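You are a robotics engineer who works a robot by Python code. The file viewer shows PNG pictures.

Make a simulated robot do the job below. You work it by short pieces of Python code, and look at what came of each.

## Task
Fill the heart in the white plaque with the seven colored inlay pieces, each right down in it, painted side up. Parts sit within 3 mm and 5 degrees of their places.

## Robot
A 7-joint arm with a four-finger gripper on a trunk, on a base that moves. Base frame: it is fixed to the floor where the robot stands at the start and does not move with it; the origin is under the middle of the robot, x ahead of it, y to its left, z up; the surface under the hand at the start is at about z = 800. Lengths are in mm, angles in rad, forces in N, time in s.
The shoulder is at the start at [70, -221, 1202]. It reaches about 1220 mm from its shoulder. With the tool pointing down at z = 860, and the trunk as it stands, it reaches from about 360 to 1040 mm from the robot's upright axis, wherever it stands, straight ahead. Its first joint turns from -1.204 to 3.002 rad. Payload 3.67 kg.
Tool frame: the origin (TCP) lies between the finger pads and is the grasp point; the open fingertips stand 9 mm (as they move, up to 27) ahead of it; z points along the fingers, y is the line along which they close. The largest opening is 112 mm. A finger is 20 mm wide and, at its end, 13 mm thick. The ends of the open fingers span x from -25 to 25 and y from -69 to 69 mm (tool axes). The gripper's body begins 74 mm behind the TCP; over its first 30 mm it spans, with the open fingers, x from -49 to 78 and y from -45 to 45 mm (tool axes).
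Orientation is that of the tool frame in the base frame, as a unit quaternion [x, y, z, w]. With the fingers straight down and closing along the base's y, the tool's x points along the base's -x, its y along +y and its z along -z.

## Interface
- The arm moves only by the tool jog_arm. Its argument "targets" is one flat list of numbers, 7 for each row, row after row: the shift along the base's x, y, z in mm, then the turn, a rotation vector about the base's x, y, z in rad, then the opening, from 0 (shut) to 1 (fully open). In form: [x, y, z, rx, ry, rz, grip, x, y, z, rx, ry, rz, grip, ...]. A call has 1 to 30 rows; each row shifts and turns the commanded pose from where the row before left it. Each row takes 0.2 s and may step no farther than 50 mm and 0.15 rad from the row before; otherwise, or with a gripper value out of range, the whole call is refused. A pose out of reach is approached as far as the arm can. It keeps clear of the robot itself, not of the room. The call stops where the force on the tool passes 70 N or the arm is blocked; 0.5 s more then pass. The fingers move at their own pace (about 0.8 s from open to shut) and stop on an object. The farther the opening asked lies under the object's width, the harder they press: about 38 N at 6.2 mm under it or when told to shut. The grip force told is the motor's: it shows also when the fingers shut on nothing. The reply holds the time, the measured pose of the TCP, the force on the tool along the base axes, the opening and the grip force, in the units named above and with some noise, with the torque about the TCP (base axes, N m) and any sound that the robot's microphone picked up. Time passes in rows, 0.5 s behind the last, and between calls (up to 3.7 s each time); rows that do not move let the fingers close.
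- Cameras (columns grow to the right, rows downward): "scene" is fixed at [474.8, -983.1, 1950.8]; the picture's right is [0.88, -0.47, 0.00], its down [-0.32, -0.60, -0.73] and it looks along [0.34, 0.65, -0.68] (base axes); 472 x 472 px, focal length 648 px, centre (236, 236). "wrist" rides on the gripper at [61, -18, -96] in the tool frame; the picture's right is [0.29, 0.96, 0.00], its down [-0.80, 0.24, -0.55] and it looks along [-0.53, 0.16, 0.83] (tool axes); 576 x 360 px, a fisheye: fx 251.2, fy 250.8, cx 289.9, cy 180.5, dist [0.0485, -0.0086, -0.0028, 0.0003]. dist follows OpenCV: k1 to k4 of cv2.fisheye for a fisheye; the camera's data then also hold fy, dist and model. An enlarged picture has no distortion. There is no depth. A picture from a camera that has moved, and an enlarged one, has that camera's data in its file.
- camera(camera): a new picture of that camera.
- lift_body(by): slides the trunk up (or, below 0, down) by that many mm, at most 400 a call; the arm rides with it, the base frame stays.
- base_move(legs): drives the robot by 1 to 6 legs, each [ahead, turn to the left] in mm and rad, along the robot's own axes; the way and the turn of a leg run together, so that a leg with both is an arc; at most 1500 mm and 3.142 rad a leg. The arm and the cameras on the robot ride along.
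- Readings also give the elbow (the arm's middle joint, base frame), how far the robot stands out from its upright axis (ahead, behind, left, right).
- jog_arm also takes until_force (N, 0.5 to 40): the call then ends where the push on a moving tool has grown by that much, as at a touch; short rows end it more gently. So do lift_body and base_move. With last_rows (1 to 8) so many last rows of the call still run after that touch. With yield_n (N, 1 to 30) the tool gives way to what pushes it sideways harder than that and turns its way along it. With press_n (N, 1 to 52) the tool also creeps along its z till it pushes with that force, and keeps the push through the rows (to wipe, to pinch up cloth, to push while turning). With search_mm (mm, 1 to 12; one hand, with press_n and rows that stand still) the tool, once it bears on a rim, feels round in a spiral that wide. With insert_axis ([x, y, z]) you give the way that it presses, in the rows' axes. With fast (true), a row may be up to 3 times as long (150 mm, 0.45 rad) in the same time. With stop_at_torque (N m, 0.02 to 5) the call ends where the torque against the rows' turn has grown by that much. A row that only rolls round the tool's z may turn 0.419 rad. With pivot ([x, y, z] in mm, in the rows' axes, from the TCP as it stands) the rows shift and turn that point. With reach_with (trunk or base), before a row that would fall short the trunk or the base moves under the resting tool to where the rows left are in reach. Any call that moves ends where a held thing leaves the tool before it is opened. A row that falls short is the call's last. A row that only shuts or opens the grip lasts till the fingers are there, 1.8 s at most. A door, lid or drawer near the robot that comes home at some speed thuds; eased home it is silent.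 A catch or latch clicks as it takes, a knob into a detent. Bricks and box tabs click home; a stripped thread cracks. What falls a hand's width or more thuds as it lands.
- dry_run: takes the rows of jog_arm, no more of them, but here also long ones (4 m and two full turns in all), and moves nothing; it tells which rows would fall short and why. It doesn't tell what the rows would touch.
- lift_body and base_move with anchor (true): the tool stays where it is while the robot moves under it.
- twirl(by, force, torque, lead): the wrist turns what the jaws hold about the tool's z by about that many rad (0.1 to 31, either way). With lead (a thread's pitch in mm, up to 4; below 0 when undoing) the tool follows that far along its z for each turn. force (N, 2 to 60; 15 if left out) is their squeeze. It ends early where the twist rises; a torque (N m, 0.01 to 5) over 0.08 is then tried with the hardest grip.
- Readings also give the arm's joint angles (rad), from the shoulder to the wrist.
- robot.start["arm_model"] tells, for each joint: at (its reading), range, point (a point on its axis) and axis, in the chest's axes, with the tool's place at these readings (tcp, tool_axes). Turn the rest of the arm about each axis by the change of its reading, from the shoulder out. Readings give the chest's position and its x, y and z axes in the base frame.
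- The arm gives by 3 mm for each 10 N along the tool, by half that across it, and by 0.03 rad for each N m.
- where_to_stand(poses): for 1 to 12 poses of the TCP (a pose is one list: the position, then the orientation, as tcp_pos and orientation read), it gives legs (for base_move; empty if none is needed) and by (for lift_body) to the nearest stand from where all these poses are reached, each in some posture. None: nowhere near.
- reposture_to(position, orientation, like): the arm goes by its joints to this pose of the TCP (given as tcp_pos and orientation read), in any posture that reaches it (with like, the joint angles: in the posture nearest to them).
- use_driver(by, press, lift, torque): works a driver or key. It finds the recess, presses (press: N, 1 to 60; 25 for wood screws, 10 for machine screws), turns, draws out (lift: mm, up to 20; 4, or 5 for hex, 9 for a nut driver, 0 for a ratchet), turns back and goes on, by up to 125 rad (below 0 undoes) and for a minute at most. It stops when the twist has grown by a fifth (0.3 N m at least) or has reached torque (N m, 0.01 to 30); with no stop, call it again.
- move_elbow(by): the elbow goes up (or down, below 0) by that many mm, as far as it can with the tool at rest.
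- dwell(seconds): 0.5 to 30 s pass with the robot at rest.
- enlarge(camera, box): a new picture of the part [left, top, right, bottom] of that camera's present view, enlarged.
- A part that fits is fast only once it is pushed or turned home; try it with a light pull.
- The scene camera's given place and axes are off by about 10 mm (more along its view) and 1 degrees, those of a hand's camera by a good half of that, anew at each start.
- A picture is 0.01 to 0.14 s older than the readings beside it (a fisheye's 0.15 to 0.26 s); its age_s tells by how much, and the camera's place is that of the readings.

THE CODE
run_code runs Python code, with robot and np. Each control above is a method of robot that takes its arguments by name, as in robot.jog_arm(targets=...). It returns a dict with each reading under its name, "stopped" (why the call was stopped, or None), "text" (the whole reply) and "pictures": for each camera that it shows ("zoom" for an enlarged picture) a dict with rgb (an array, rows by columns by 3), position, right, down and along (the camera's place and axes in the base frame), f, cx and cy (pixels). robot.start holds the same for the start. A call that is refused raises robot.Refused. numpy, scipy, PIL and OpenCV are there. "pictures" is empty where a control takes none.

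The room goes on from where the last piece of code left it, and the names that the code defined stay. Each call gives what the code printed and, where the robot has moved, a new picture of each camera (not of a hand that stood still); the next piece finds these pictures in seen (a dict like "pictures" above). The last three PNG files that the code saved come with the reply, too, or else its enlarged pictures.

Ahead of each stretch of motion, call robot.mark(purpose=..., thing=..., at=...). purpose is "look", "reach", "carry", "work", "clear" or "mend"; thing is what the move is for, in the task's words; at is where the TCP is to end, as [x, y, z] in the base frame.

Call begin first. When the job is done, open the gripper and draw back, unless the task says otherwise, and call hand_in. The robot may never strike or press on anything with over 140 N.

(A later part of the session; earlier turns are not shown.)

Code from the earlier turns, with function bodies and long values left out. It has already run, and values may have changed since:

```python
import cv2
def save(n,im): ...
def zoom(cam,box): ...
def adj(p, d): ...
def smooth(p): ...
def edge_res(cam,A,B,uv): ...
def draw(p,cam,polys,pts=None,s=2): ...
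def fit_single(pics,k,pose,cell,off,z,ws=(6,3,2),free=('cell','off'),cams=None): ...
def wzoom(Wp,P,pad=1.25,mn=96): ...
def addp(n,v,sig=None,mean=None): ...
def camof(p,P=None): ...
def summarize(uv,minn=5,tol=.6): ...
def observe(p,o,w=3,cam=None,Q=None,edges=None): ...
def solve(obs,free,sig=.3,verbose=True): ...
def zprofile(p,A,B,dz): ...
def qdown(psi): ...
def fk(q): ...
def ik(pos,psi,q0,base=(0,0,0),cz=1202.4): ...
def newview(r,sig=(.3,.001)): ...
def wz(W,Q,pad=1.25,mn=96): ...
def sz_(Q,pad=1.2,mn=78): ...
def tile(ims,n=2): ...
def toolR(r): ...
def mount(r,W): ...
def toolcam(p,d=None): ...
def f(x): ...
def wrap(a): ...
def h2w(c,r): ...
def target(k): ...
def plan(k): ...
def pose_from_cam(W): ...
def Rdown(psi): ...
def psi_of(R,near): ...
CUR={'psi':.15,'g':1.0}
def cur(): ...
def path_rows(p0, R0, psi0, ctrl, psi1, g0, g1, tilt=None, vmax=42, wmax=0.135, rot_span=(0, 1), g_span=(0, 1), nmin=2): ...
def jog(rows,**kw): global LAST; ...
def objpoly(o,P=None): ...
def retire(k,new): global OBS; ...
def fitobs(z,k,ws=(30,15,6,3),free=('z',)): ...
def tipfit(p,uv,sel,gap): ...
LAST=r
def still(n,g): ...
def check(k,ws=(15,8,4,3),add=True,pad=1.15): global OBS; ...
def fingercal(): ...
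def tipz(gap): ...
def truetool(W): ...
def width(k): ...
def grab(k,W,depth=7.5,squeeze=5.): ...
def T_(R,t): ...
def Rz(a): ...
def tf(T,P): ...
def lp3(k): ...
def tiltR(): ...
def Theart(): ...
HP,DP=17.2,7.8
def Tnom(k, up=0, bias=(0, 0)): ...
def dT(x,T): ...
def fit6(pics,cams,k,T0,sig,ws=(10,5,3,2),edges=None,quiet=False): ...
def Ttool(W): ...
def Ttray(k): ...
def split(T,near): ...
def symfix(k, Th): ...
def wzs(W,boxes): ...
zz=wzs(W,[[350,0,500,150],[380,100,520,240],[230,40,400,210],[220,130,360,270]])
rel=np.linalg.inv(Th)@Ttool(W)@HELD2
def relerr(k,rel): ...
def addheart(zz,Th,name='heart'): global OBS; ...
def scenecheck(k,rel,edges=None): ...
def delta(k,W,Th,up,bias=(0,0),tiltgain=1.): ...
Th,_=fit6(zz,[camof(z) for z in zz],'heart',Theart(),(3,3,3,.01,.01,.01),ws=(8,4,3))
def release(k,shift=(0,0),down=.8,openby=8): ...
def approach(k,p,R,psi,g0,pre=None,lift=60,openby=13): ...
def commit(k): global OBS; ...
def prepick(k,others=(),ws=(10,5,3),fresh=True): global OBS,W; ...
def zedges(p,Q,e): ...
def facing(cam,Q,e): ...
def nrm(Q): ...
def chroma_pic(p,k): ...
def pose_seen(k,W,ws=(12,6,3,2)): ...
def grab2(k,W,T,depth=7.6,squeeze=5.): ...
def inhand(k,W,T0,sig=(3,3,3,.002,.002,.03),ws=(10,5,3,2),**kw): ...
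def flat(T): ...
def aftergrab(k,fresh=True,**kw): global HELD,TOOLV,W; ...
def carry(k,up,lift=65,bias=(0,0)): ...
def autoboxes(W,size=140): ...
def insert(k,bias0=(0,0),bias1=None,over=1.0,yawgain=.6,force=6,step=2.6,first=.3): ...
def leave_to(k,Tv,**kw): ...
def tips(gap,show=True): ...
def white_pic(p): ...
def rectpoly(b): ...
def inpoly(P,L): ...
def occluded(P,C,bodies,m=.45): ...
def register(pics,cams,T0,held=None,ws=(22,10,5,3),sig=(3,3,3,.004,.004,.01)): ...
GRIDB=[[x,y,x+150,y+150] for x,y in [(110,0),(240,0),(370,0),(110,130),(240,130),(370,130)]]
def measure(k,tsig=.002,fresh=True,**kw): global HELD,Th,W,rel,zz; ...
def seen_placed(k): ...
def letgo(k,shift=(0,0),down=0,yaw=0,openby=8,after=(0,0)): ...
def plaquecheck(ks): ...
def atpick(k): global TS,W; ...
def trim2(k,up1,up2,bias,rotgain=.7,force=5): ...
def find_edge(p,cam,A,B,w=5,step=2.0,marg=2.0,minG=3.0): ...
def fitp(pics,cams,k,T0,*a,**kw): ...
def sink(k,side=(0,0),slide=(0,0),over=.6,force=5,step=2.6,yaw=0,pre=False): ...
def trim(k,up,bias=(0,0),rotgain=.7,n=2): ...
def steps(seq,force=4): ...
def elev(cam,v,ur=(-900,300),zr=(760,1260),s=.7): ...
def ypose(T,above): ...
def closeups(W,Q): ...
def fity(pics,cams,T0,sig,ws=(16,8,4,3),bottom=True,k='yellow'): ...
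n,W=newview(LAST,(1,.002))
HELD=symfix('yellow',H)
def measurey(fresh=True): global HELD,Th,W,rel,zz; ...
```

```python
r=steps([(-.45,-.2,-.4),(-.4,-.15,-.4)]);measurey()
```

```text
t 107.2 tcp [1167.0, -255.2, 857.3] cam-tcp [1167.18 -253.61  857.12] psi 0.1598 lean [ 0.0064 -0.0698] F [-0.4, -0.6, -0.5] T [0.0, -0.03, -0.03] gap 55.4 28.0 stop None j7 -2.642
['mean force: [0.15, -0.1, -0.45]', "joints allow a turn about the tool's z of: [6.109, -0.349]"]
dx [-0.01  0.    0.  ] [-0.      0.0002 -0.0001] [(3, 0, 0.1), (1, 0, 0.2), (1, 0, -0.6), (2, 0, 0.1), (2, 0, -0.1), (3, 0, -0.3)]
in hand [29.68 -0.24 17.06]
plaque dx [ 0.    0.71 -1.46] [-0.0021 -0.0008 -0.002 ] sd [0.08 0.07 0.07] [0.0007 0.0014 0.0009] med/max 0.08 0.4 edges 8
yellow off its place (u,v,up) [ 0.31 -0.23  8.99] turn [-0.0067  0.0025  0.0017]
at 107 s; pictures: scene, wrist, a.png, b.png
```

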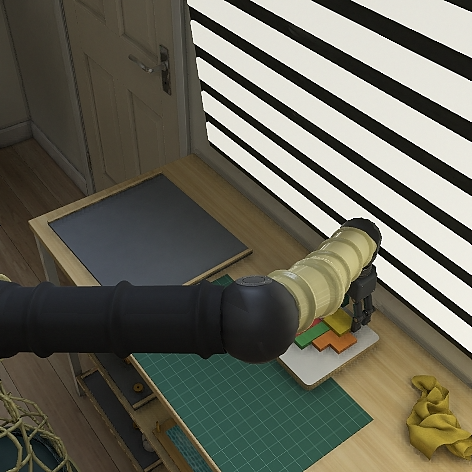

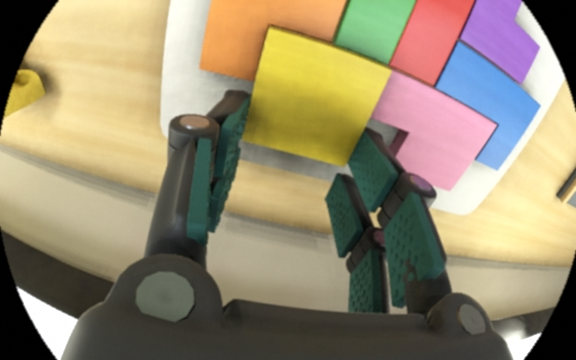

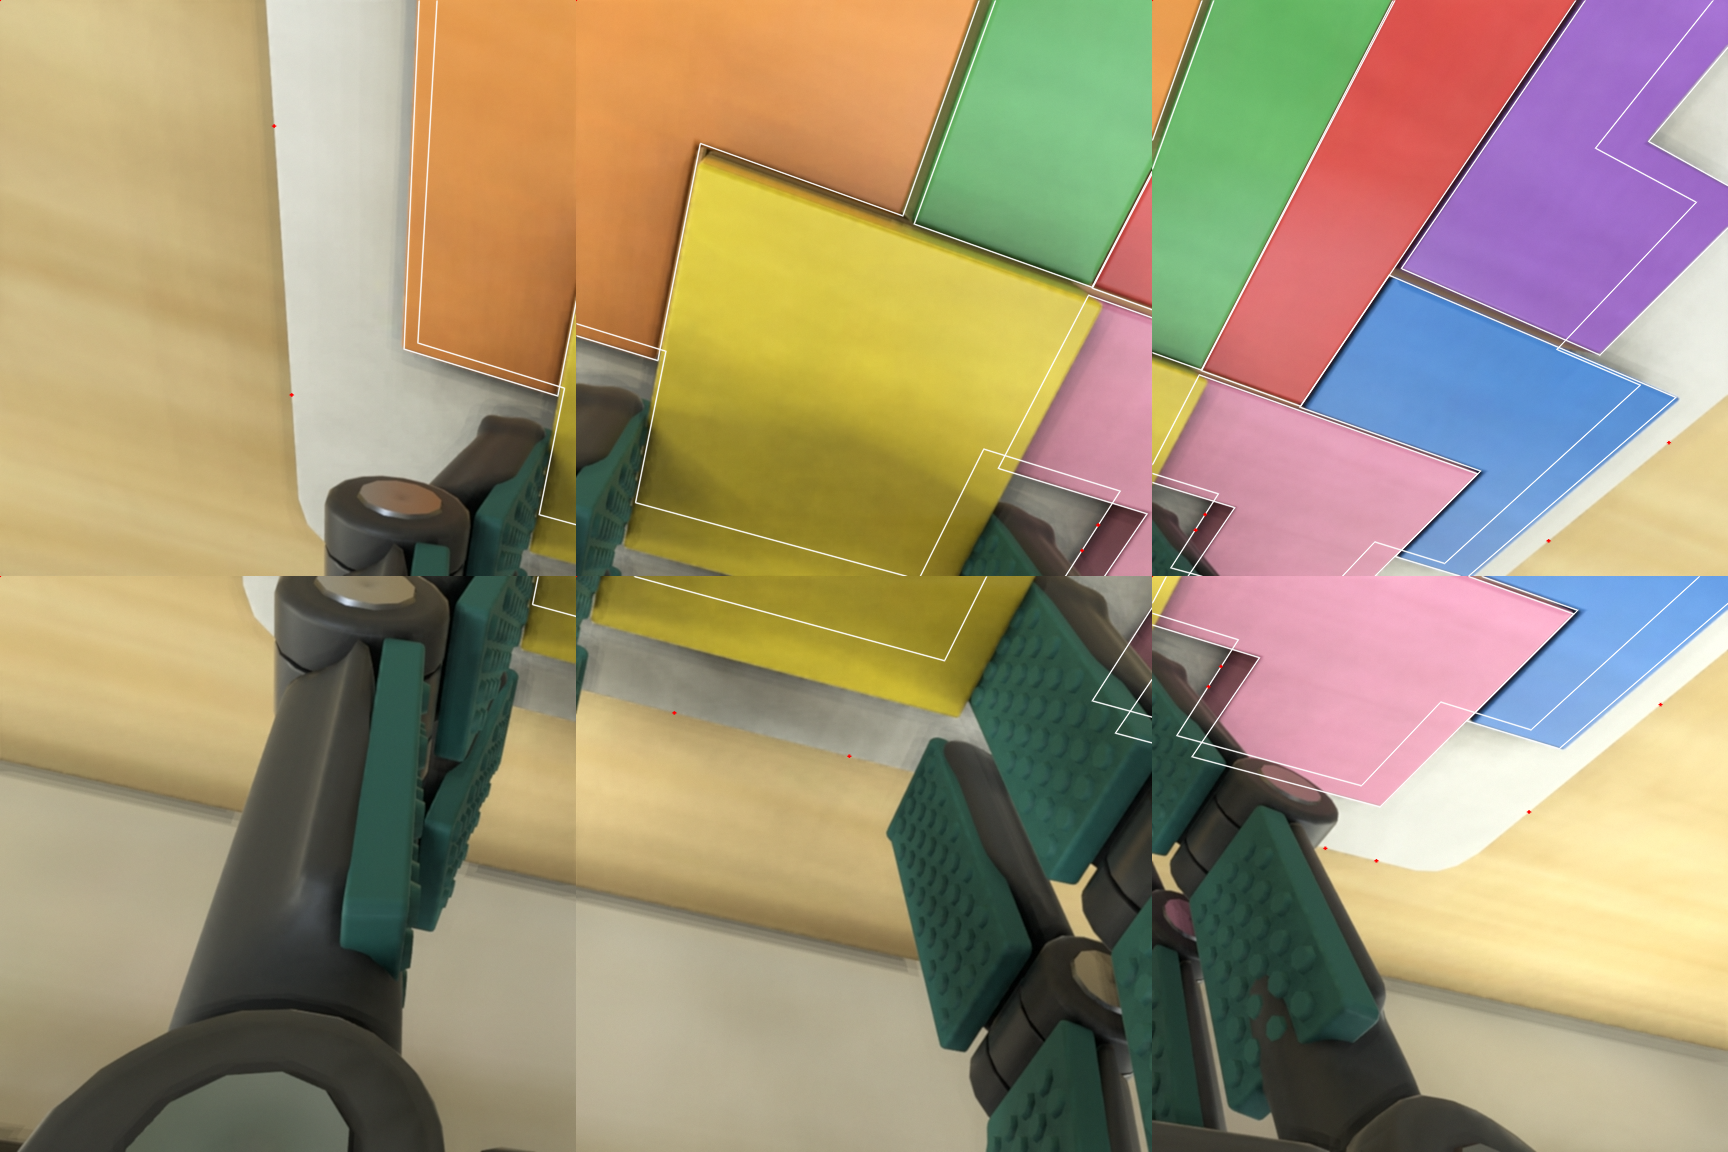

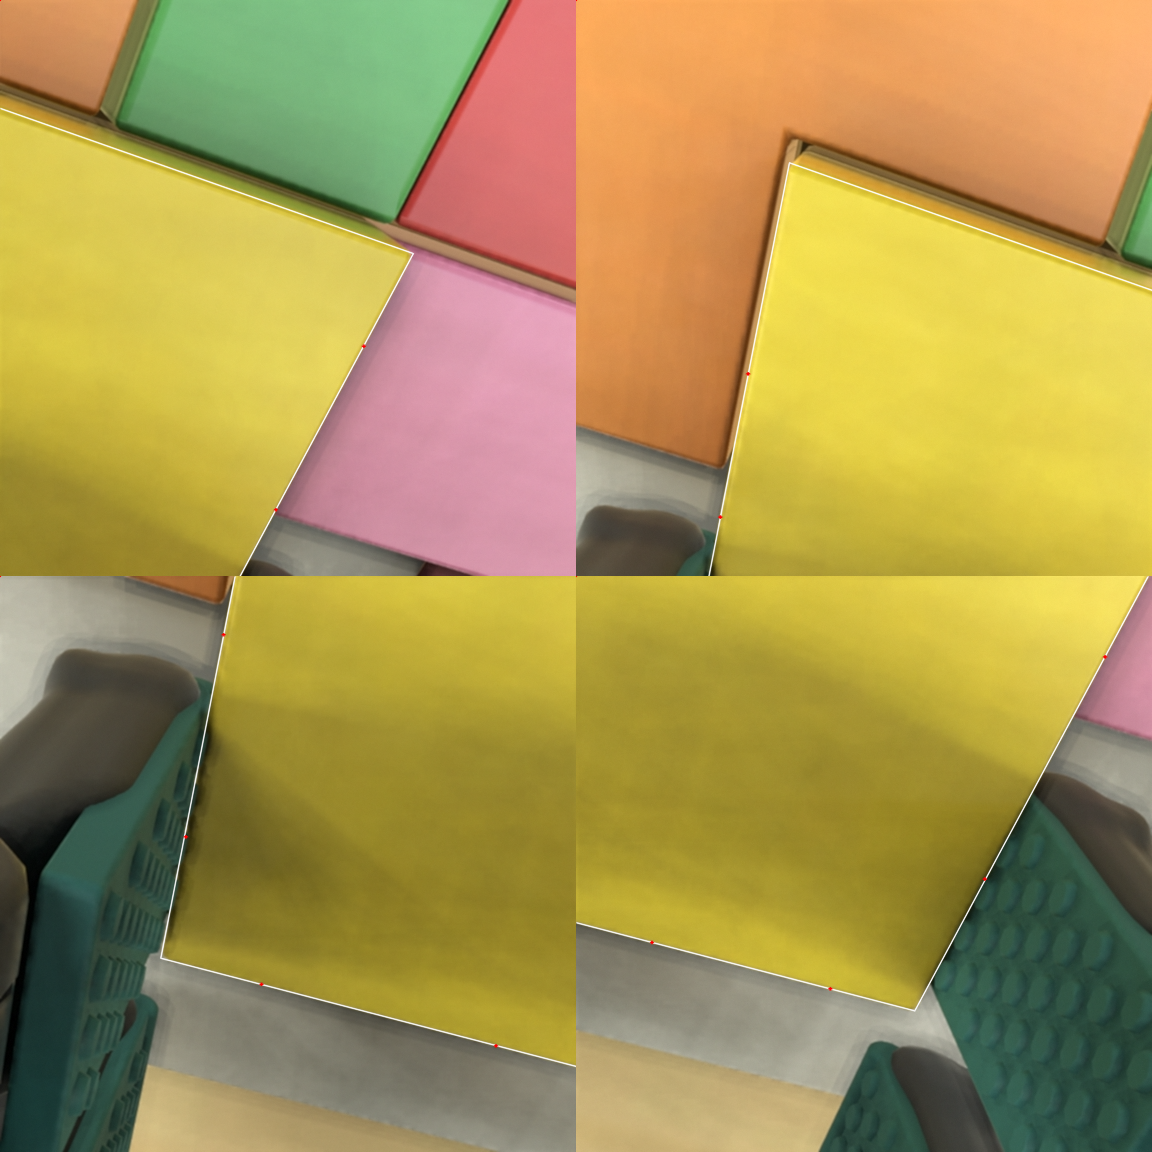

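```python
r=steps([(-.15,0,-1.4),(0,0,-2.0),(0,0,-2.4),(0,0,-2.2),(0,0,-1.3)],force=5);measurey()
```

```text
t 108.8 tcp [1167.3, -254.0, 848.1] cam-tcp [1166.33 -252.65  849.64] psi 0.161 lean [ 0.0074 -0.0696] F [1.0, 0.1, 1.9] T [-0.01, 0.01, 0.0] gap 55.4 29.1 stop None j7 -2.641
['mean force: [0.7, 0.48, 1.69]', "joints allow a turn about the tool's z of: [6.109, -0.349]"]
dx [-0.06  0.03  0.05] [0.0001 0.0002 0.0008] [(3, 0, 0.2), (1, 0, 0.1), (1, 0, -0.5), (2, 0, 0.1), (2, 0, -0.1), (3, 0, -0.7)]
in hand [29.62 -0.22 17.1 ]
plaque dx [-0.84  1.64 -0.24] [-0.0012  0.0004 -0.001 ] sd [0.1  0.09 0.08] [0.0009 0.0014 0.0009] med/max 0.08 0.4 edges 6
yellow off its place (u,v,up) [ 0.28 -0.1   0.33] turn [-0.0058  0.0022  0.0011]
at 109 s; pictures: scene, wrist, a.png, b.png
```

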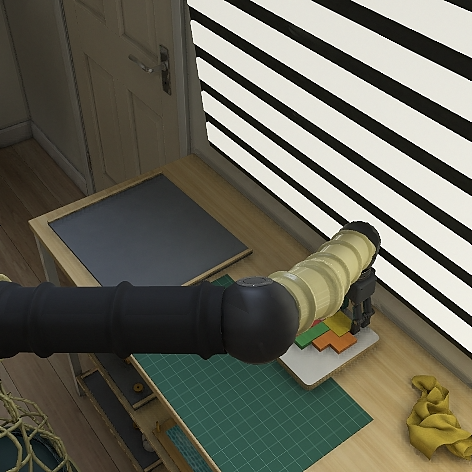

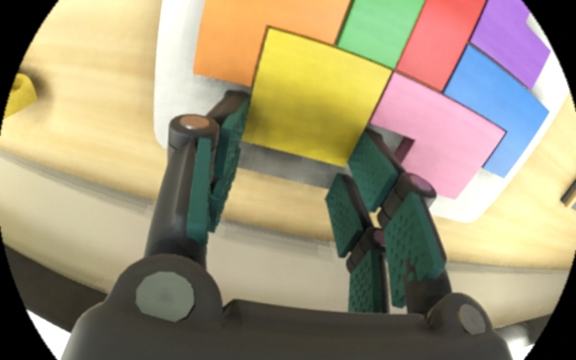

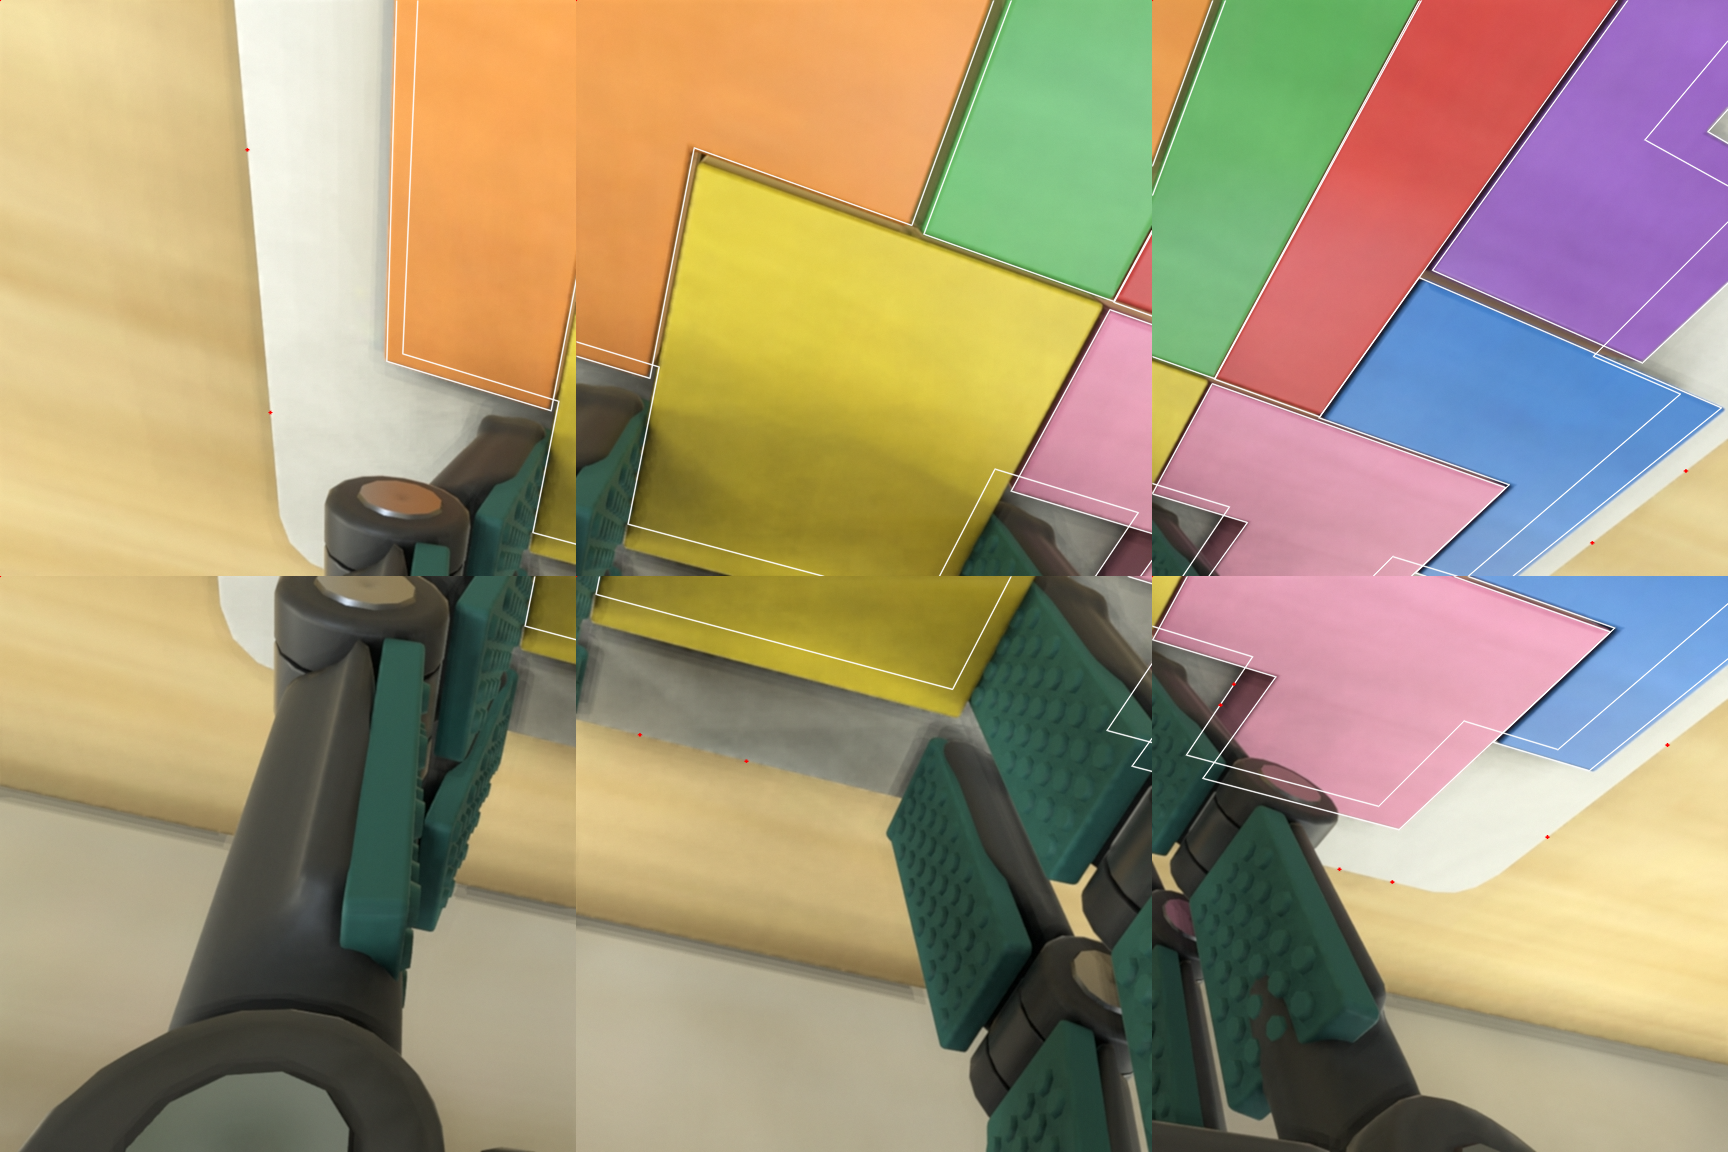

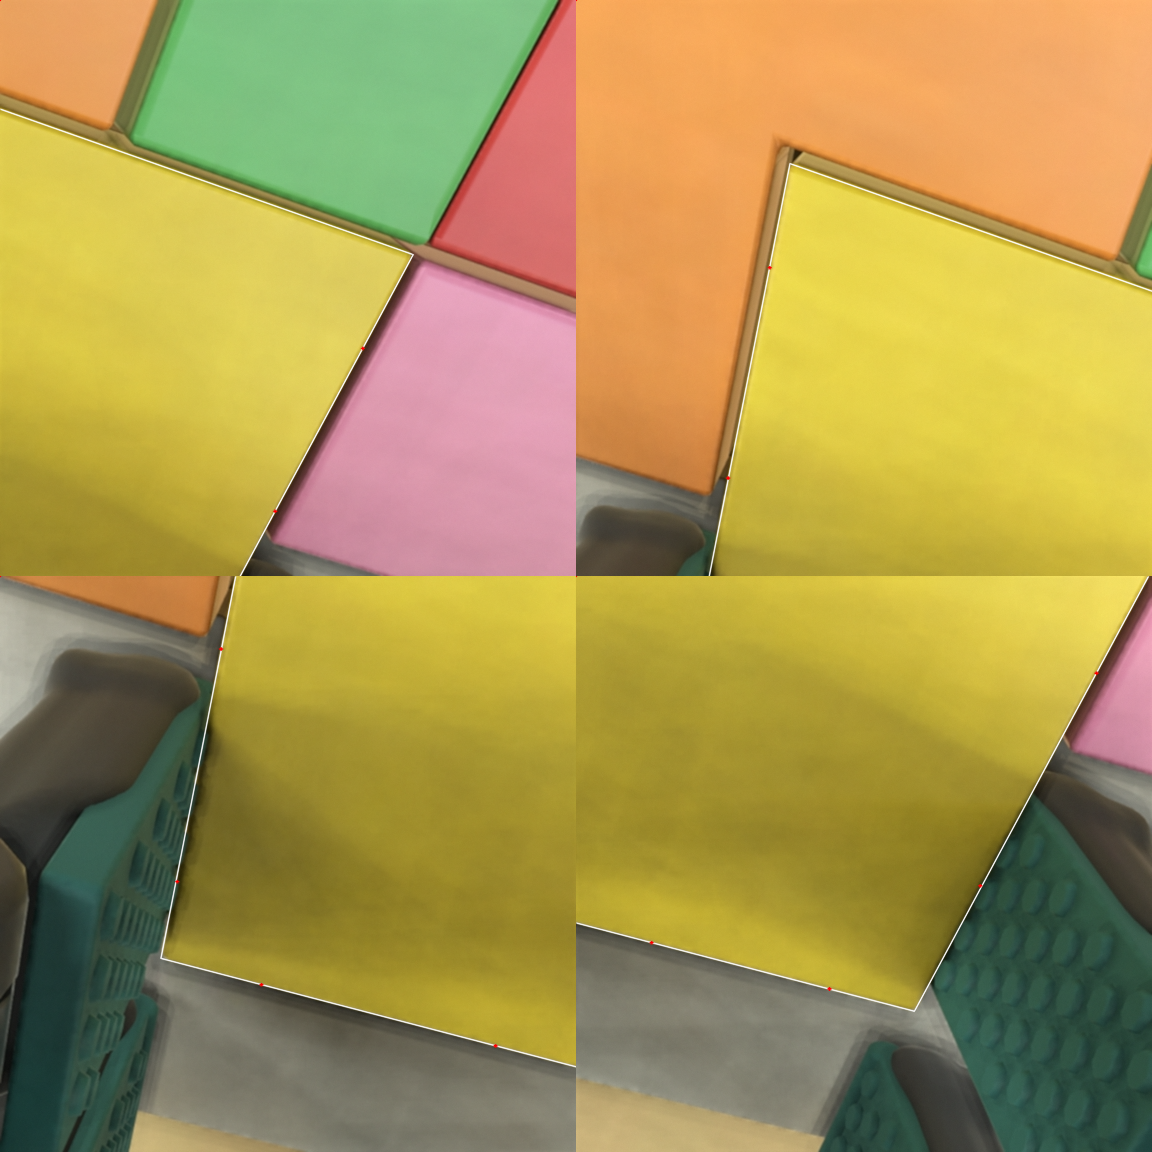

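```python
r,Tv=letgo('yellow',openby=8)
p,R=Tv[:3,3],Tv[:3,:3];psi=psi_of(R,CUR['psi']);tg=np.array([930.,-30,1000])
rows=path_rows(p,R,psi,[p+[0,0,55],p+[0,0,70],p+[-60,20,120],tg],-.1,CUR['g'],1.0,rot_span=(.2,1),g_span=(.2,.8),vmax=42)
print(rows[:3].round(2));t=robot.dry_run(targets=rows.ravel().tolist())['text'];print(t);assert 'every row is in reach' in t
robot.mark(purpose='clear',thing='white plaque',at=tg.tolist());CUR['psi']=-.1;r=jog(np.vstack([rows,still(2,1.)]))
plaquecheck(['orange','red','green','purple','pink','blue','yellow'])
z=zoom('scene',[262,272,366,376]);save('a.png',cv2.resize(z['rgb'],None,fx=2,fy=2,interpolation=cv2.INTER_CUBIC))
```

```text
t 109.8 tcp [1166.9, -252.9, 847.2] cam-tcp [1165.82 -253.1   848.55] psi 0.1602 lean [ 0.0094 -0.0705] F [0.6, -0.4, -0.2] T [-0.01, -0.02, 0.0] gap 63.3 0.0 stop None j7 -2.641
['mean force: [0.16, 0.09, 0.91]', "joints allow a turn about the tool's z of: [6.109, -0.349]"]
[[ -0.03   0.01  10.78   0.     0.     0.     0.56]
 [ -2.44   1.14  28.57   0.     0.     0.     0.56]
 [-18.36  11.42  32.22   0.     0.     0.     0.56]]
every row is in reach
t 112.8 tcp [928.3, -28.7, 999.4] cam-tcp [927.37 -28.57 999.65] psi -0.1021 lean [-0.0004 -0.0041] F [0.6, 0.1, 0.3] T [0.04, -0.03, 0.02] gap 111.5 0.1 stop None j7 -1.749
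['mean force: [-0.2, 0.15, 0.14]', "joints allow a turn about the tool's z of: [5.411, -1.222]"]
plaque dx [-0.08 -0.05  0.  ] [-0.0001  0.0001 -0.0007] sd [0.02 0.02 0.01] [0.0003 0.0003 0.0003] med/max 0.04 0.2 edges 44
orange off its place (u,v,up) [ 0.48 -0.4   0.44] turn [-0.0001  0.0001 -0.0027]
red off its place (u,v,up) [-0.11  0.01  0.45] turn [ 0.0001  0.0001 -0.0015]
green off its place (u,v,up) [-0.67  0.17  0.45] turn [ 0.0001 -0.      0.0028]
purple off its place (u,v,up) [-0.68 -0.48  0.44] turn [-0.     -0.0001  0.0007]
pink off its place (u,v,up) [-0.18  0.11  0.45] turn [-0.     -0.     -0.0047]
blue off its place (u,v,up) [0.74 0.18 0.45] turn [-0.     -0.0001  0.0028]
yellow off its place (u,v,up) [ 0.07 -0.17  0.45] turn [-0.0001 -0.     -0.0005]
at 113 s; pictures: scene, wrist, b.png, a.png
```

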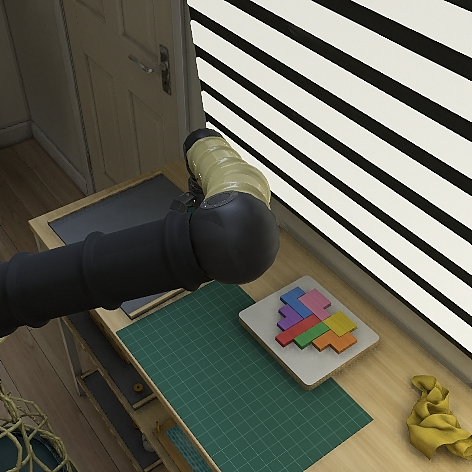

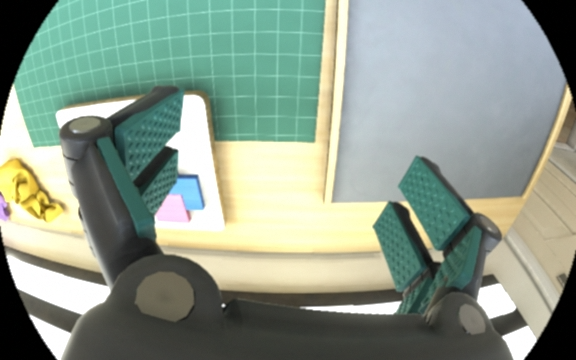

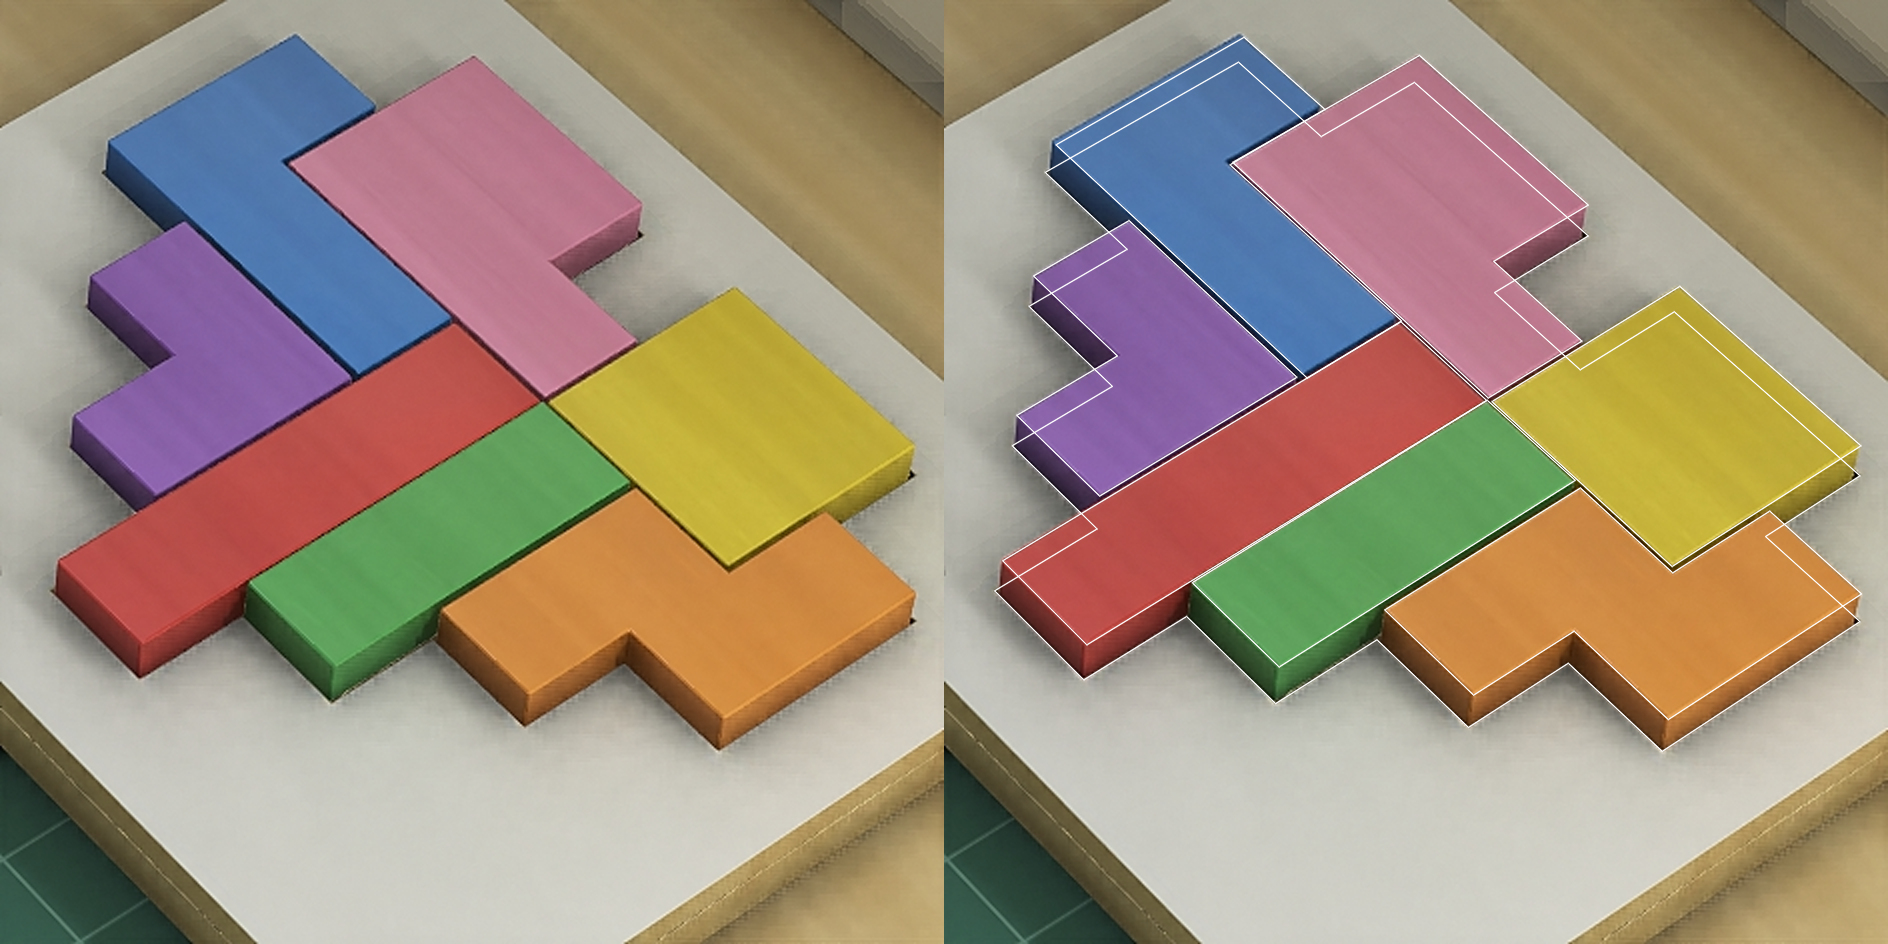

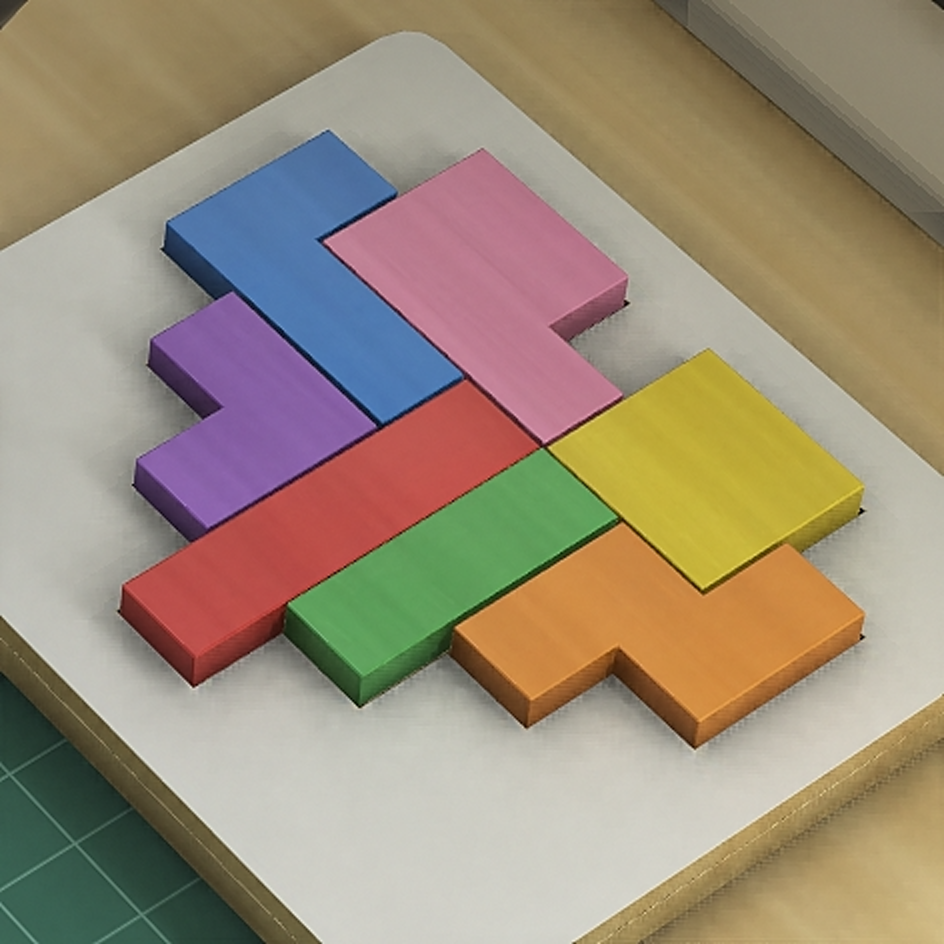

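Request:
hand_in()

```text
Handed in.
```

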